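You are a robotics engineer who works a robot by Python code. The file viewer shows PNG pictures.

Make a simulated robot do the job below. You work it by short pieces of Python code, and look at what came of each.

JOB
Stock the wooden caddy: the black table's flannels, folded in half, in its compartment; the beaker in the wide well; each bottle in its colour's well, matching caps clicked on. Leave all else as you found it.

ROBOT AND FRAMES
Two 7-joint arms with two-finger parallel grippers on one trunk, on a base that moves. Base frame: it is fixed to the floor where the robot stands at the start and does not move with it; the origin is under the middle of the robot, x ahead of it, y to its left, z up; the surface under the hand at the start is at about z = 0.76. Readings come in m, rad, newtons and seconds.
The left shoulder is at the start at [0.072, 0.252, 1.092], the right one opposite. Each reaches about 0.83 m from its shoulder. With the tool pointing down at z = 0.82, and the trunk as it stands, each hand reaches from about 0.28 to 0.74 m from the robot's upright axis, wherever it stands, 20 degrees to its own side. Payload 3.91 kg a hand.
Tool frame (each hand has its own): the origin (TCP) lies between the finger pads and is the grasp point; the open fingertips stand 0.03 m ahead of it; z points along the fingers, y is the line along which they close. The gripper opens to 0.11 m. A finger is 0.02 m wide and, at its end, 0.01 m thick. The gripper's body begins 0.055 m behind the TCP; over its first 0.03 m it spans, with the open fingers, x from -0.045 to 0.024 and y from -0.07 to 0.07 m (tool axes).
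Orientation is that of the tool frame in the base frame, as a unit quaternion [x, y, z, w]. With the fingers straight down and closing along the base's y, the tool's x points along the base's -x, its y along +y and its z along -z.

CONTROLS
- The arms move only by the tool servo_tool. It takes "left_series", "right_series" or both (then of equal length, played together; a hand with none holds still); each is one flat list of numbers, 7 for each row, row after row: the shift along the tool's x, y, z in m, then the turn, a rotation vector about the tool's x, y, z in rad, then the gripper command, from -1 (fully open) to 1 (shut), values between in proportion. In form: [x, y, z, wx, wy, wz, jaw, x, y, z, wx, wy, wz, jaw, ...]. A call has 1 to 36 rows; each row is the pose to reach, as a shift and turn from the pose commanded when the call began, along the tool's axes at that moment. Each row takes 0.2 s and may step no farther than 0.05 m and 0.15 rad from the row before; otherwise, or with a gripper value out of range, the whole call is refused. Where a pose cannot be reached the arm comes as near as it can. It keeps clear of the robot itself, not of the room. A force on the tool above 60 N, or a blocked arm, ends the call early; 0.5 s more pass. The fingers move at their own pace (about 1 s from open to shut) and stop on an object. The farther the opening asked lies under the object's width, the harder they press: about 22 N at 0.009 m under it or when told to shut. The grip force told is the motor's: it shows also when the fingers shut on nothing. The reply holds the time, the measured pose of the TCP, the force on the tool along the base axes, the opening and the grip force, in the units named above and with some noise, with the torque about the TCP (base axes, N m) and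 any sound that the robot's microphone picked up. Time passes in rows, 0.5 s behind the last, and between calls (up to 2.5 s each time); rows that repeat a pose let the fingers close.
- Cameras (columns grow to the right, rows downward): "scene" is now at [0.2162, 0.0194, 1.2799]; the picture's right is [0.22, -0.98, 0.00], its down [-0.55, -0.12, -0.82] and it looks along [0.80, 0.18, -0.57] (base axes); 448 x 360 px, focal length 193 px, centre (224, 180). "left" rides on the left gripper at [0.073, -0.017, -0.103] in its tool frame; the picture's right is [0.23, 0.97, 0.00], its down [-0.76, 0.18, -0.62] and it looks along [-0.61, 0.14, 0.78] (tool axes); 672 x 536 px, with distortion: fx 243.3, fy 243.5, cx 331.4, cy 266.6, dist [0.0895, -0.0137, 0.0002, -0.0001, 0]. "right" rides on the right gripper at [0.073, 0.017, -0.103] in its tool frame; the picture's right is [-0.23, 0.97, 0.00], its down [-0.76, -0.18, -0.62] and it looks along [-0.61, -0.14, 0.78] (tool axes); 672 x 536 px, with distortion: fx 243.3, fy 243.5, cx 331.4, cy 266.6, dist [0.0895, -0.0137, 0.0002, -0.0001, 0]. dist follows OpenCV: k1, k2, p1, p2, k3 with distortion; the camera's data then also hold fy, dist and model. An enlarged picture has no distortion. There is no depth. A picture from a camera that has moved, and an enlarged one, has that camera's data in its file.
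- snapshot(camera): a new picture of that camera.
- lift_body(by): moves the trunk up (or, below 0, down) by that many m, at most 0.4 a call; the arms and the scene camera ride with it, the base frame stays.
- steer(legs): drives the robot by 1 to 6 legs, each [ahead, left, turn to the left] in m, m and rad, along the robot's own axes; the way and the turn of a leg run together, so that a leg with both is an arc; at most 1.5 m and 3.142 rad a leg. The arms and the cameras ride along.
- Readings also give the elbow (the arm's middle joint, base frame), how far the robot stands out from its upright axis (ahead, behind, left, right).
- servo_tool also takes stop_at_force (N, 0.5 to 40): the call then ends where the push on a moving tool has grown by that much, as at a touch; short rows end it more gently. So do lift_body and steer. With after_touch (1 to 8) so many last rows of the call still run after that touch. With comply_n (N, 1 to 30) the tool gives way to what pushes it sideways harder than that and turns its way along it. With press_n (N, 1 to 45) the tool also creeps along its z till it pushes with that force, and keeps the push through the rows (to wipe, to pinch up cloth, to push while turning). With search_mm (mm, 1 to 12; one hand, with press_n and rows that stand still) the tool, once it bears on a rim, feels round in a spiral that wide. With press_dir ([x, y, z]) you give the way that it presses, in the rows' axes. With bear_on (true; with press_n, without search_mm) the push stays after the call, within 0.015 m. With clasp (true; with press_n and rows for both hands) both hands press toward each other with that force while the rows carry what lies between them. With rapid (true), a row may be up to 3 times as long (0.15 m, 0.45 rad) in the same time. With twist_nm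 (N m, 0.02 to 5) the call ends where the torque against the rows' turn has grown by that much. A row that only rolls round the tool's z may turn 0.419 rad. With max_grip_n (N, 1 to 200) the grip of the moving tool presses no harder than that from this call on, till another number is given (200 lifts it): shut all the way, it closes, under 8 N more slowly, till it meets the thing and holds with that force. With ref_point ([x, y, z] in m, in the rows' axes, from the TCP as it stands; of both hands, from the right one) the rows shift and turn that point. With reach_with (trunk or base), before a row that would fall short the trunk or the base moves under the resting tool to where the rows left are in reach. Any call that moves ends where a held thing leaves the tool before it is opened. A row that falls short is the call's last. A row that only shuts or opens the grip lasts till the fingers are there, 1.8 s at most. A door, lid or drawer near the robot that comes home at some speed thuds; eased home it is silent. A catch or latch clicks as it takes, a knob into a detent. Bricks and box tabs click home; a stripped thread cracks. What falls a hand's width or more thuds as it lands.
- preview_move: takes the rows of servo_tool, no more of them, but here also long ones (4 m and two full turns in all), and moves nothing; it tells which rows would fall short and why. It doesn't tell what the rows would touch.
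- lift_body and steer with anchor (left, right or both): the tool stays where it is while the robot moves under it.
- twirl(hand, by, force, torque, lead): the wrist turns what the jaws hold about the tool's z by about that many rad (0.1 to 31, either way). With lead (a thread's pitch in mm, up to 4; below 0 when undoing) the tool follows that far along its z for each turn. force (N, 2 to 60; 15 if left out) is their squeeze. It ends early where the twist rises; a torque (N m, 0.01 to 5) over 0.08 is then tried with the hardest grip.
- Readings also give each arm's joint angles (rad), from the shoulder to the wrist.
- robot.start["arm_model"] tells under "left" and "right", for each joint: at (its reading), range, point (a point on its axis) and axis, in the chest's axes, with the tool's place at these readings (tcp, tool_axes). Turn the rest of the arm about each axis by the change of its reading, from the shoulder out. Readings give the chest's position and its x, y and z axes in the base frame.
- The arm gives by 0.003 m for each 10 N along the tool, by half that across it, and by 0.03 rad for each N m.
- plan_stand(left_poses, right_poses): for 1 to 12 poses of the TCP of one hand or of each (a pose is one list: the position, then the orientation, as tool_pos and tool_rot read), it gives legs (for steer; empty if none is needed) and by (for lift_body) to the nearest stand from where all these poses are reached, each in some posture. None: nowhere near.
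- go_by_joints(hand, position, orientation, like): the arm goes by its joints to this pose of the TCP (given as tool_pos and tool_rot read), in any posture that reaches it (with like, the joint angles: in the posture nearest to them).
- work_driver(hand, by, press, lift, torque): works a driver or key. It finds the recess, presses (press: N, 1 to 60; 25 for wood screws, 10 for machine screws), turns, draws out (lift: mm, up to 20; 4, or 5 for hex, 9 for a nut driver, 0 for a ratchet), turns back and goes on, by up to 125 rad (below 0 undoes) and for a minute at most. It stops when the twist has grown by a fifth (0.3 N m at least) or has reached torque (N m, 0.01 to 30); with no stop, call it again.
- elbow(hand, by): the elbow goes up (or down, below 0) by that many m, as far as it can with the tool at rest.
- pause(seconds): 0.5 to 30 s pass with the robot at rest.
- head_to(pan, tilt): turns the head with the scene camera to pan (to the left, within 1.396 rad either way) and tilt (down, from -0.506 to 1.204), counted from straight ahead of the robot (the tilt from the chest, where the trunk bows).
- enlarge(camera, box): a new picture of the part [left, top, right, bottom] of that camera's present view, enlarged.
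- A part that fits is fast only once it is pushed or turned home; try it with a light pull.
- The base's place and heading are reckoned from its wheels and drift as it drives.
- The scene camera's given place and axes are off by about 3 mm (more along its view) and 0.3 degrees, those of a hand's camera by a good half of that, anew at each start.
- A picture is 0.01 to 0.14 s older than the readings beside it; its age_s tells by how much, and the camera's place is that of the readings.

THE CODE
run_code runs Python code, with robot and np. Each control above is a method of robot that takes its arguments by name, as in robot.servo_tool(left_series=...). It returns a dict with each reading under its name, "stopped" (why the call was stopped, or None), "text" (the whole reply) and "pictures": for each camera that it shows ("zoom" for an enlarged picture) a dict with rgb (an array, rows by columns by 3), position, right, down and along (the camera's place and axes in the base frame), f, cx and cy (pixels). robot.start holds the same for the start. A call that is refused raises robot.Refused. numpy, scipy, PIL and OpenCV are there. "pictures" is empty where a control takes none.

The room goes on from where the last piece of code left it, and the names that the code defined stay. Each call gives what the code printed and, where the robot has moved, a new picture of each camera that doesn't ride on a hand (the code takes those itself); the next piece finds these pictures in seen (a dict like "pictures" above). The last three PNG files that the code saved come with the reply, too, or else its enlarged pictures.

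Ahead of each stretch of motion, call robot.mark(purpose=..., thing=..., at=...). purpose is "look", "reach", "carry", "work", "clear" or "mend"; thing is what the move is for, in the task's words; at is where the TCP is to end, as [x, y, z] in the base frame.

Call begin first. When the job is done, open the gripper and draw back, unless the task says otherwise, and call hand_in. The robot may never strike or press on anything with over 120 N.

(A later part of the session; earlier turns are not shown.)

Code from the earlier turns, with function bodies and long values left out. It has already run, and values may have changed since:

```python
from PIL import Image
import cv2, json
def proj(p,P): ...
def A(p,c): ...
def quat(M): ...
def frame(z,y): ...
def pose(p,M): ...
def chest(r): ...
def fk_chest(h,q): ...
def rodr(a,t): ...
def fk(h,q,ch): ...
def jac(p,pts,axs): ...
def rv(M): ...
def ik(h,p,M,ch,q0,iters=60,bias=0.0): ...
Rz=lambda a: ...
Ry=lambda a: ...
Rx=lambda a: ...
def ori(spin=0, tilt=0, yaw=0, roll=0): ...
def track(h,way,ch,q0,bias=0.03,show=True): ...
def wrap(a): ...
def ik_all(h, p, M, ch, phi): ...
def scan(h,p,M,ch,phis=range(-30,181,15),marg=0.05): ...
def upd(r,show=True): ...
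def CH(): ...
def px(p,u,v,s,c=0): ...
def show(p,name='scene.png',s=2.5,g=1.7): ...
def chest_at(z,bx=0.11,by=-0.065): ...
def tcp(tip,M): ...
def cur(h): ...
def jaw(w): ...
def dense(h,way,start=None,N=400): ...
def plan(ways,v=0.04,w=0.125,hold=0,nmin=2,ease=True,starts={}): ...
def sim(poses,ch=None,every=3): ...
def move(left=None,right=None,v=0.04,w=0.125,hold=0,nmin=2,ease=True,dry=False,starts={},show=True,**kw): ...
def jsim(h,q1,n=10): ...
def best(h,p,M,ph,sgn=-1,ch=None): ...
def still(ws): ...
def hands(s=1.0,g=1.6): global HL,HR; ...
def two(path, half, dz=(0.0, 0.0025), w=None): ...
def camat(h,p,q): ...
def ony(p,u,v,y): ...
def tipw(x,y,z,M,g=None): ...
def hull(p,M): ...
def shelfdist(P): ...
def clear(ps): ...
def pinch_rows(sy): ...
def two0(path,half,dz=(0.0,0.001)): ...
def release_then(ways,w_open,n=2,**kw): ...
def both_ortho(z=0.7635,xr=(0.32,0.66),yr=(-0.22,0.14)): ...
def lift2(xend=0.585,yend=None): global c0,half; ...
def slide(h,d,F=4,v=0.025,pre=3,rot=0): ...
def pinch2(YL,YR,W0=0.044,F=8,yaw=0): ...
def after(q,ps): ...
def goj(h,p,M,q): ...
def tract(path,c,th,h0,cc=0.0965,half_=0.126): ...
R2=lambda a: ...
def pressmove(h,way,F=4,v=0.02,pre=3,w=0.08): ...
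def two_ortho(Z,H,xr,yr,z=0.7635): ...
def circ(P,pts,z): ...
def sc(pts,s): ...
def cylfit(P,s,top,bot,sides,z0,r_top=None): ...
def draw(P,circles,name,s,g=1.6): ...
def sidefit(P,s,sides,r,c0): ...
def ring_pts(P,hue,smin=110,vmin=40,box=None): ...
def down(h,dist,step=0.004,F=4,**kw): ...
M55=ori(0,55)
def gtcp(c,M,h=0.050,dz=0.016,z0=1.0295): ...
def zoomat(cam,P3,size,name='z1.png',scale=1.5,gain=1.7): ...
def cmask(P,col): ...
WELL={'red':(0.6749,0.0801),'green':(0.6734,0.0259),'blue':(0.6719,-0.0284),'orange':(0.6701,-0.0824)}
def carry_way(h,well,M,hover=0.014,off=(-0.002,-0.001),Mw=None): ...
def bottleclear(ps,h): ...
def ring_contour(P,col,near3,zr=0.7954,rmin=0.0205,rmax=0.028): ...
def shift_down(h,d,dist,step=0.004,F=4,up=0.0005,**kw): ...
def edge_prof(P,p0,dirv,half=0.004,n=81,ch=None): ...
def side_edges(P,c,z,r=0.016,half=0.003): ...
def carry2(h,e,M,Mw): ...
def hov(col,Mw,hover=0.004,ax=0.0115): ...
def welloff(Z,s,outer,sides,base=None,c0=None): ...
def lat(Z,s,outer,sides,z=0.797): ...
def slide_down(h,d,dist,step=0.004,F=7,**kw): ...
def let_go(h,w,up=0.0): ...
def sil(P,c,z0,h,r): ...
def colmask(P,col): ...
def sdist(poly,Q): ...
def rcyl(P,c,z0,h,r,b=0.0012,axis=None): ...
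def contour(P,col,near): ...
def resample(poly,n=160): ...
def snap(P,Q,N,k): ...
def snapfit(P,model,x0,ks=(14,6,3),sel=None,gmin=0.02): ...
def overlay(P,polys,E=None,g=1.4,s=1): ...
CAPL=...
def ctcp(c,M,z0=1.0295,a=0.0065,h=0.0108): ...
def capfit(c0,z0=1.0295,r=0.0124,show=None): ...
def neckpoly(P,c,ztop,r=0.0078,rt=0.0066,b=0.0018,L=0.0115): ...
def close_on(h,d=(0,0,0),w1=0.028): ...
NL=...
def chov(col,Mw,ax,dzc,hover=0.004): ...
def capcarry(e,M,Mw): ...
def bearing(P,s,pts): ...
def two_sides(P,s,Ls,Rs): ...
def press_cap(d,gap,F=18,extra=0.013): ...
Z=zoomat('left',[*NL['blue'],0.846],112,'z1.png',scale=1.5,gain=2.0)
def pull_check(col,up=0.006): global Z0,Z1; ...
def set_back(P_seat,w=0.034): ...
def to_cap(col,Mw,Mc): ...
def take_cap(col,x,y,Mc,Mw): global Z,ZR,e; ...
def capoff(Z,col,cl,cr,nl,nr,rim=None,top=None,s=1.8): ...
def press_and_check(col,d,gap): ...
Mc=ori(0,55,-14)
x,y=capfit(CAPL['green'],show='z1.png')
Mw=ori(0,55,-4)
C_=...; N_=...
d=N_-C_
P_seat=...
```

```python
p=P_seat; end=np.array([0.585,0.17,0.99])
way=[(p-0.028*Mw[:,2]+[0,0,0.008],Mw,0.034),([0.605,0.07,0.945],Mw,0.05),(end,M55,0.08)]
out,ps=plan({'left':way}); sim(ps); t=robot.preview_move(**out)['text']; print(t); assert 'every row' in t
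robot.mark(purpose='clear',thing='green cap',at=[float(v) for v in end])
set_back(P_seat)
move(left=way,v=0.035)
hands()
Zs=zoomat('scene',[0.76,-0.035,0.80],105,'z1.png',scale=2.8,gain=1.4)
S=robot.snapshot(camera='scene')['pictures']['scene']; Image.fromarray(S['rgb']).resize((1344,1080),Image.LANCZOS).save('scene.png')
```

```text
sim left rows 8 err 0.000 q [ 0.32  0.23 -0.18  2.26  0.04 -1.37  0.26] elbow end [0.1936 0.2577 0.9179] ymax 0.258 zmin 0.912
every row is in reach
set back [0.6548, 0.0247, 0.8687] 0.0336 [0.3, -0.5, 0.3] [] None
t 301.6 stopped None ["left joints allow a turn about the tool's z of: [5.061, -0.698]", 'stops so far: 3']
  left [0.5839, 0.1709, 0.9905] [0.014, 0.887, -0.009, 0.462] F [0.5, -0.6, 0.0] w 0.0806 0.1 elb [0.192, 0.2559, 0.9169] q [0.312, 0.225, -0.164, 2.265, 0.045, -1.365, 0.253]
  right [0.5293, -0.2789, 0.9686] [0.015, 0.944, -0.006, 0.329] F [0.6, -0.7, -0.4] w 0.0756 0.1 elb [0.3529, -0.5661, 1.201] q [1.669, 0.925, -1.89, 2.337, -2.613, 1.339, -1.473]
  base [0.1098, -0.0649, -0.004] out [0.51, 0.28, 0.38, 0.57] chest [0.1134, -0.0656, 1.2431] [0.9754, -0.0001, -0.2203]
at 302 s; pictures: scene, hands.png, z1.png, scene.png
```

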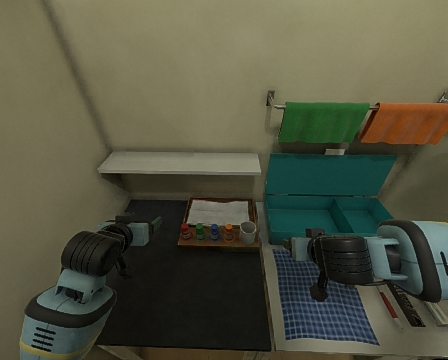

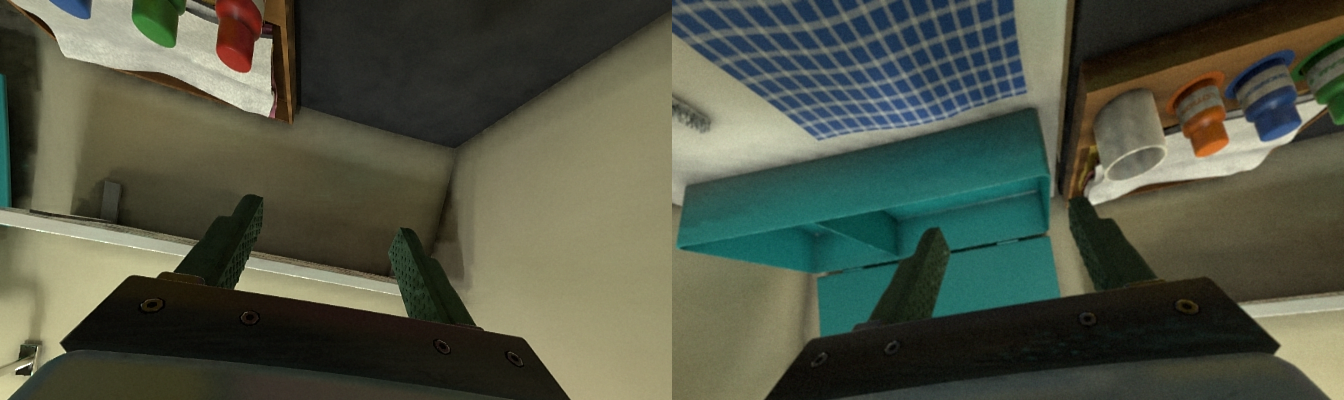

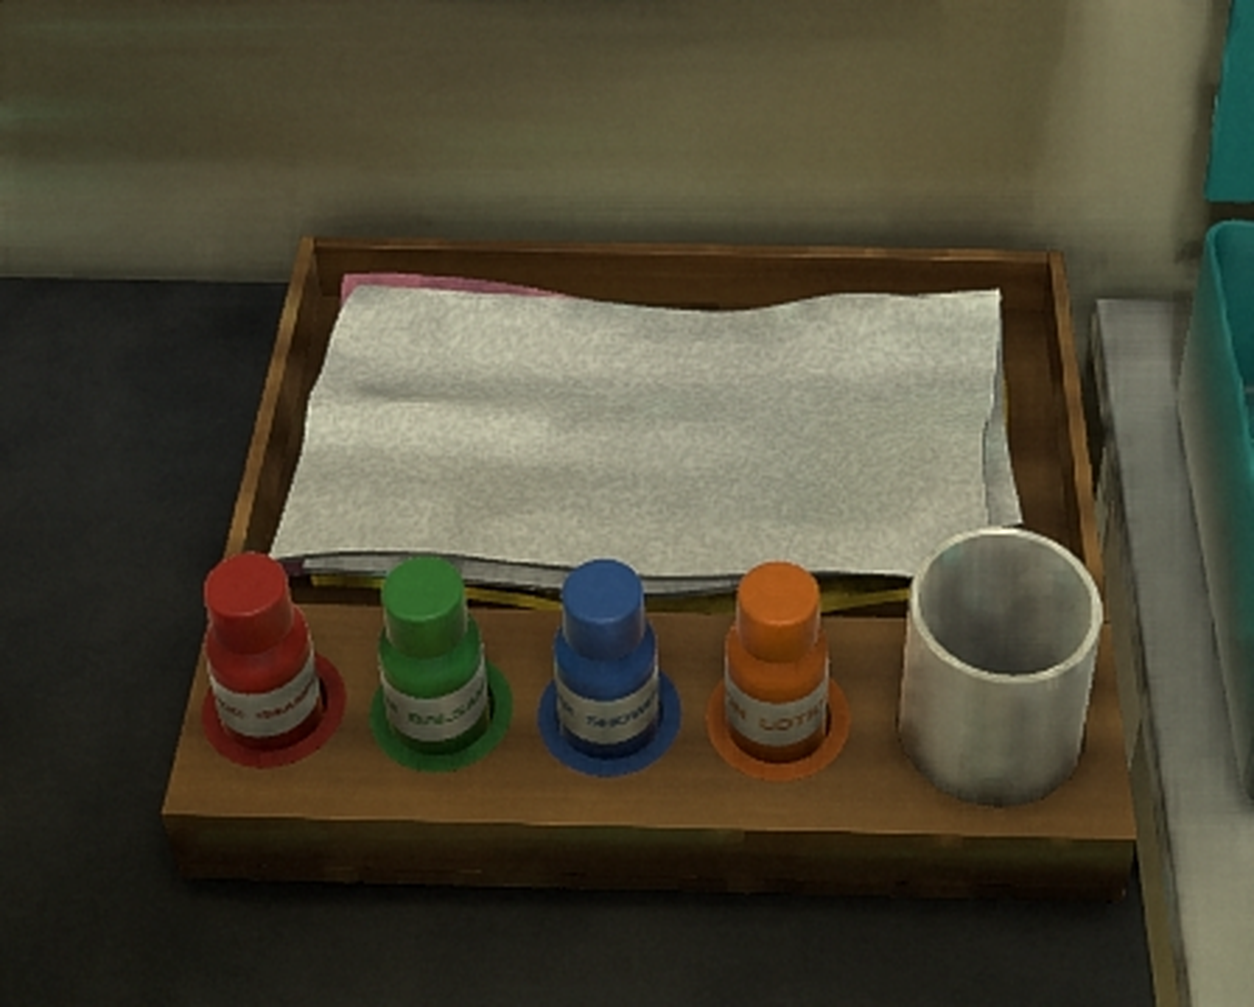

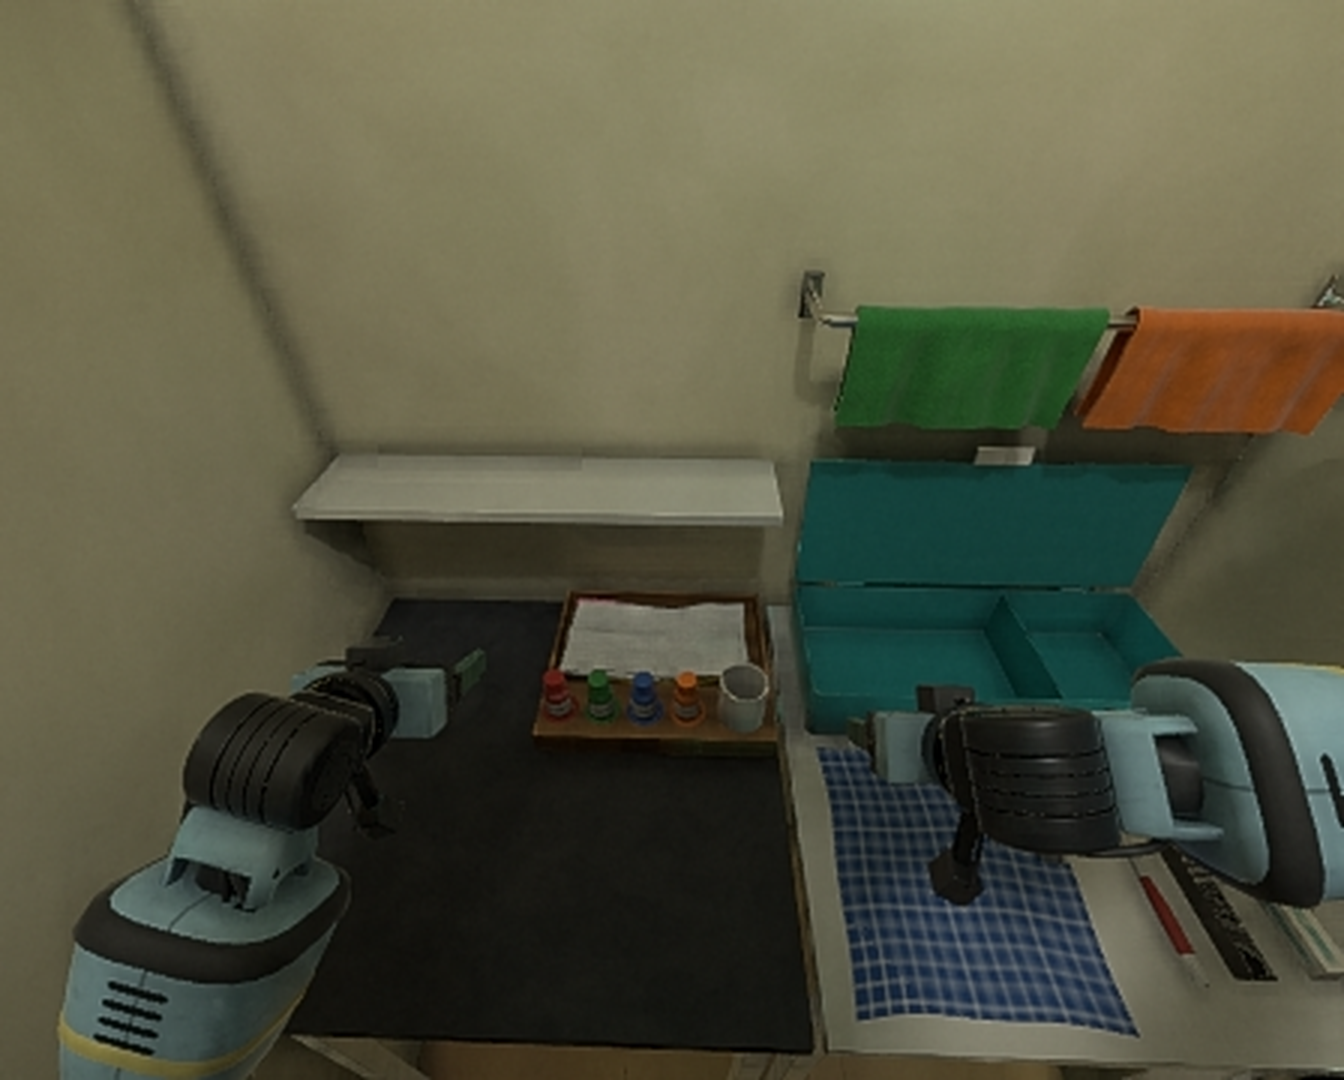

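```python
Zs=zoomat('scene',[0.672,0.0,0.83],75,None); P=A(Zs,0)
for k,v in WELL.items():
    x,e,E=snapfit(P,lambda x:rcyl(P,x[:2],0.8405,0.0188,0.0122),[v[0],v[1]],ks=(4,2,2),sel=lambda Q,N,x:N[:,1]<0.3); print(k,'cap axis rel. well at the seated height',np.round(x-v,4))
S0=robot.start['pictures']['scene']
def plane(P,z,xs,ys):
    X,Y=np.meshgrid(xs,ys,indexing='ij'); uv=proj(P,np.c_[X.ravel(),Y.ravel(),np.full(X.size,z)]).astype(np.float32)
    return cv2.remap(P['rgb'],uv[:,0].reshape(X.shape),uv[:,1].reshape(X.shape),cv2.INTER_CUBIC)
xs=np.arange(0.95,0.30,-0.0012); ys=np.arange(0.45,-0.95,-0.0012)
Image.fromarray(np.clip(np.vstack([plane(S0,0.76,xs,ys),plane(S,0.76,xs,ys)])*1.4,0,255).astype(np.uint8)).save('z1.png')
Image.fromarray(S0['rgb']).resize((1120,900),Image.LANCZOS).save('z2.png')
```

```text
red cap axis rel. well at the seated height [-0.0001  0.0009]
green cap axis rel. well at the seated height [0.0012 0.0013]
blue cap axis rel. well at the seated height [-0.      0.0002]
orange cap axis rel. well at the seated height [0.0007 0.0005]
at 302 s; pictures: z1.png, z2.png
```

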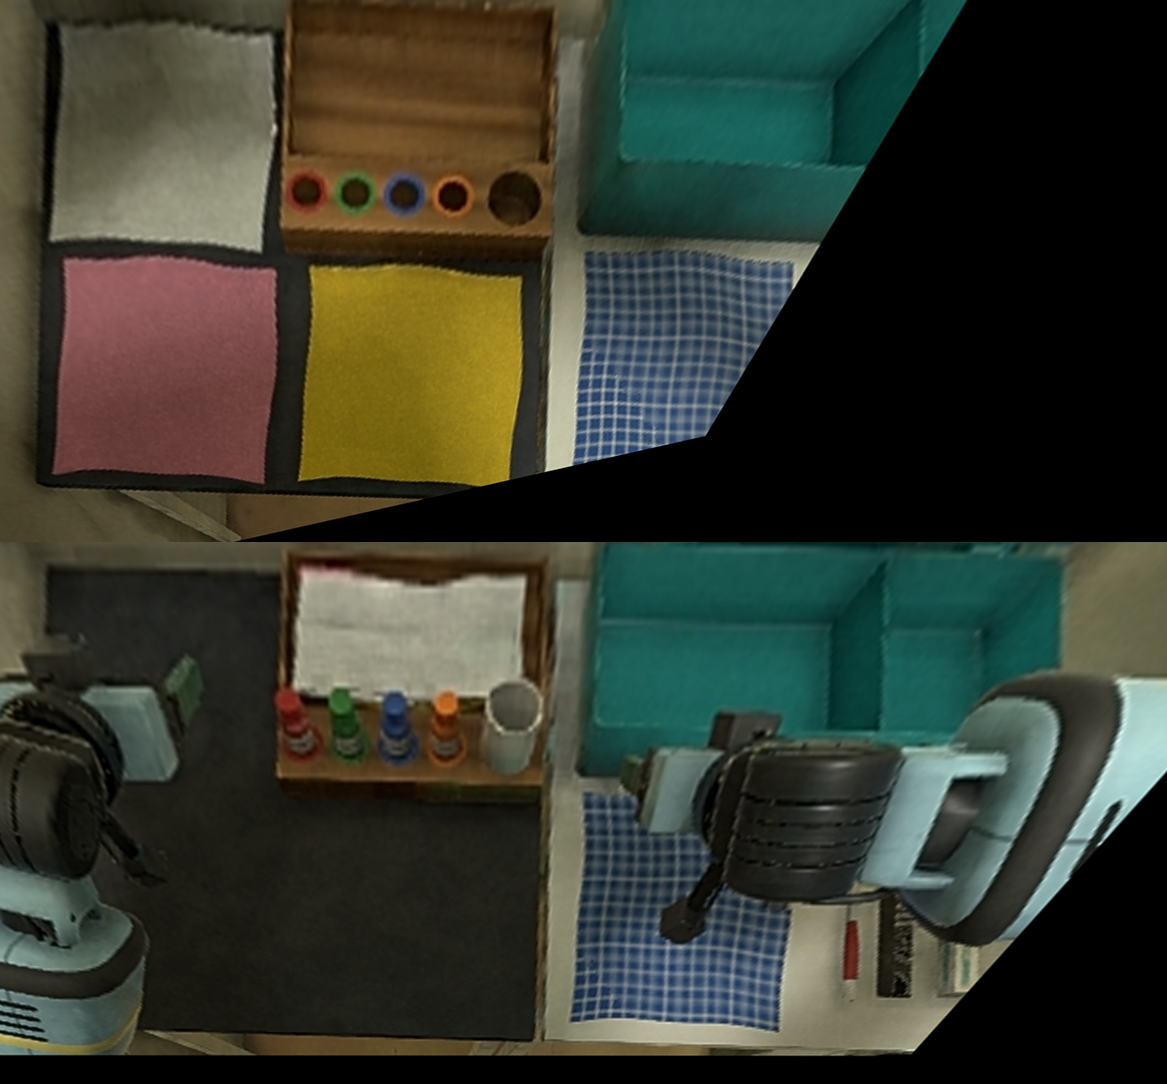

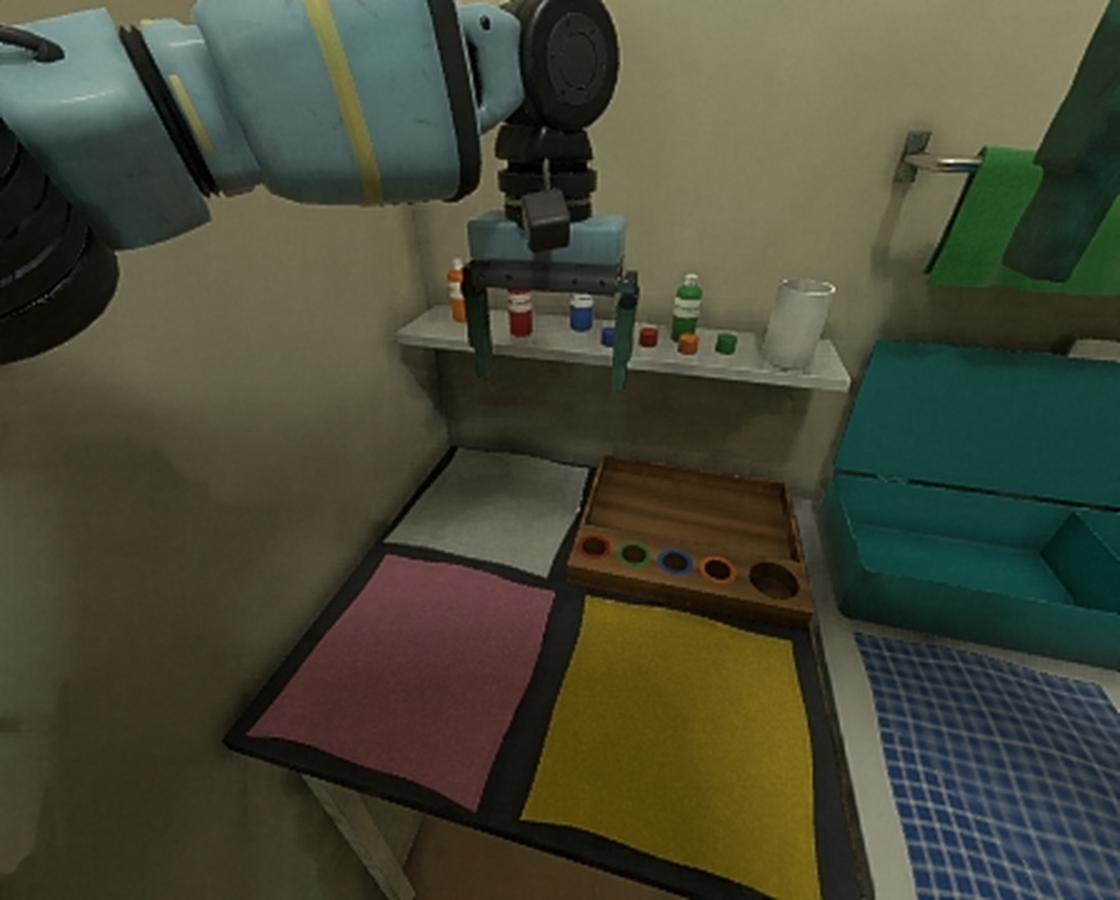

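Request:
hand_in()

```text
Handed in.
```

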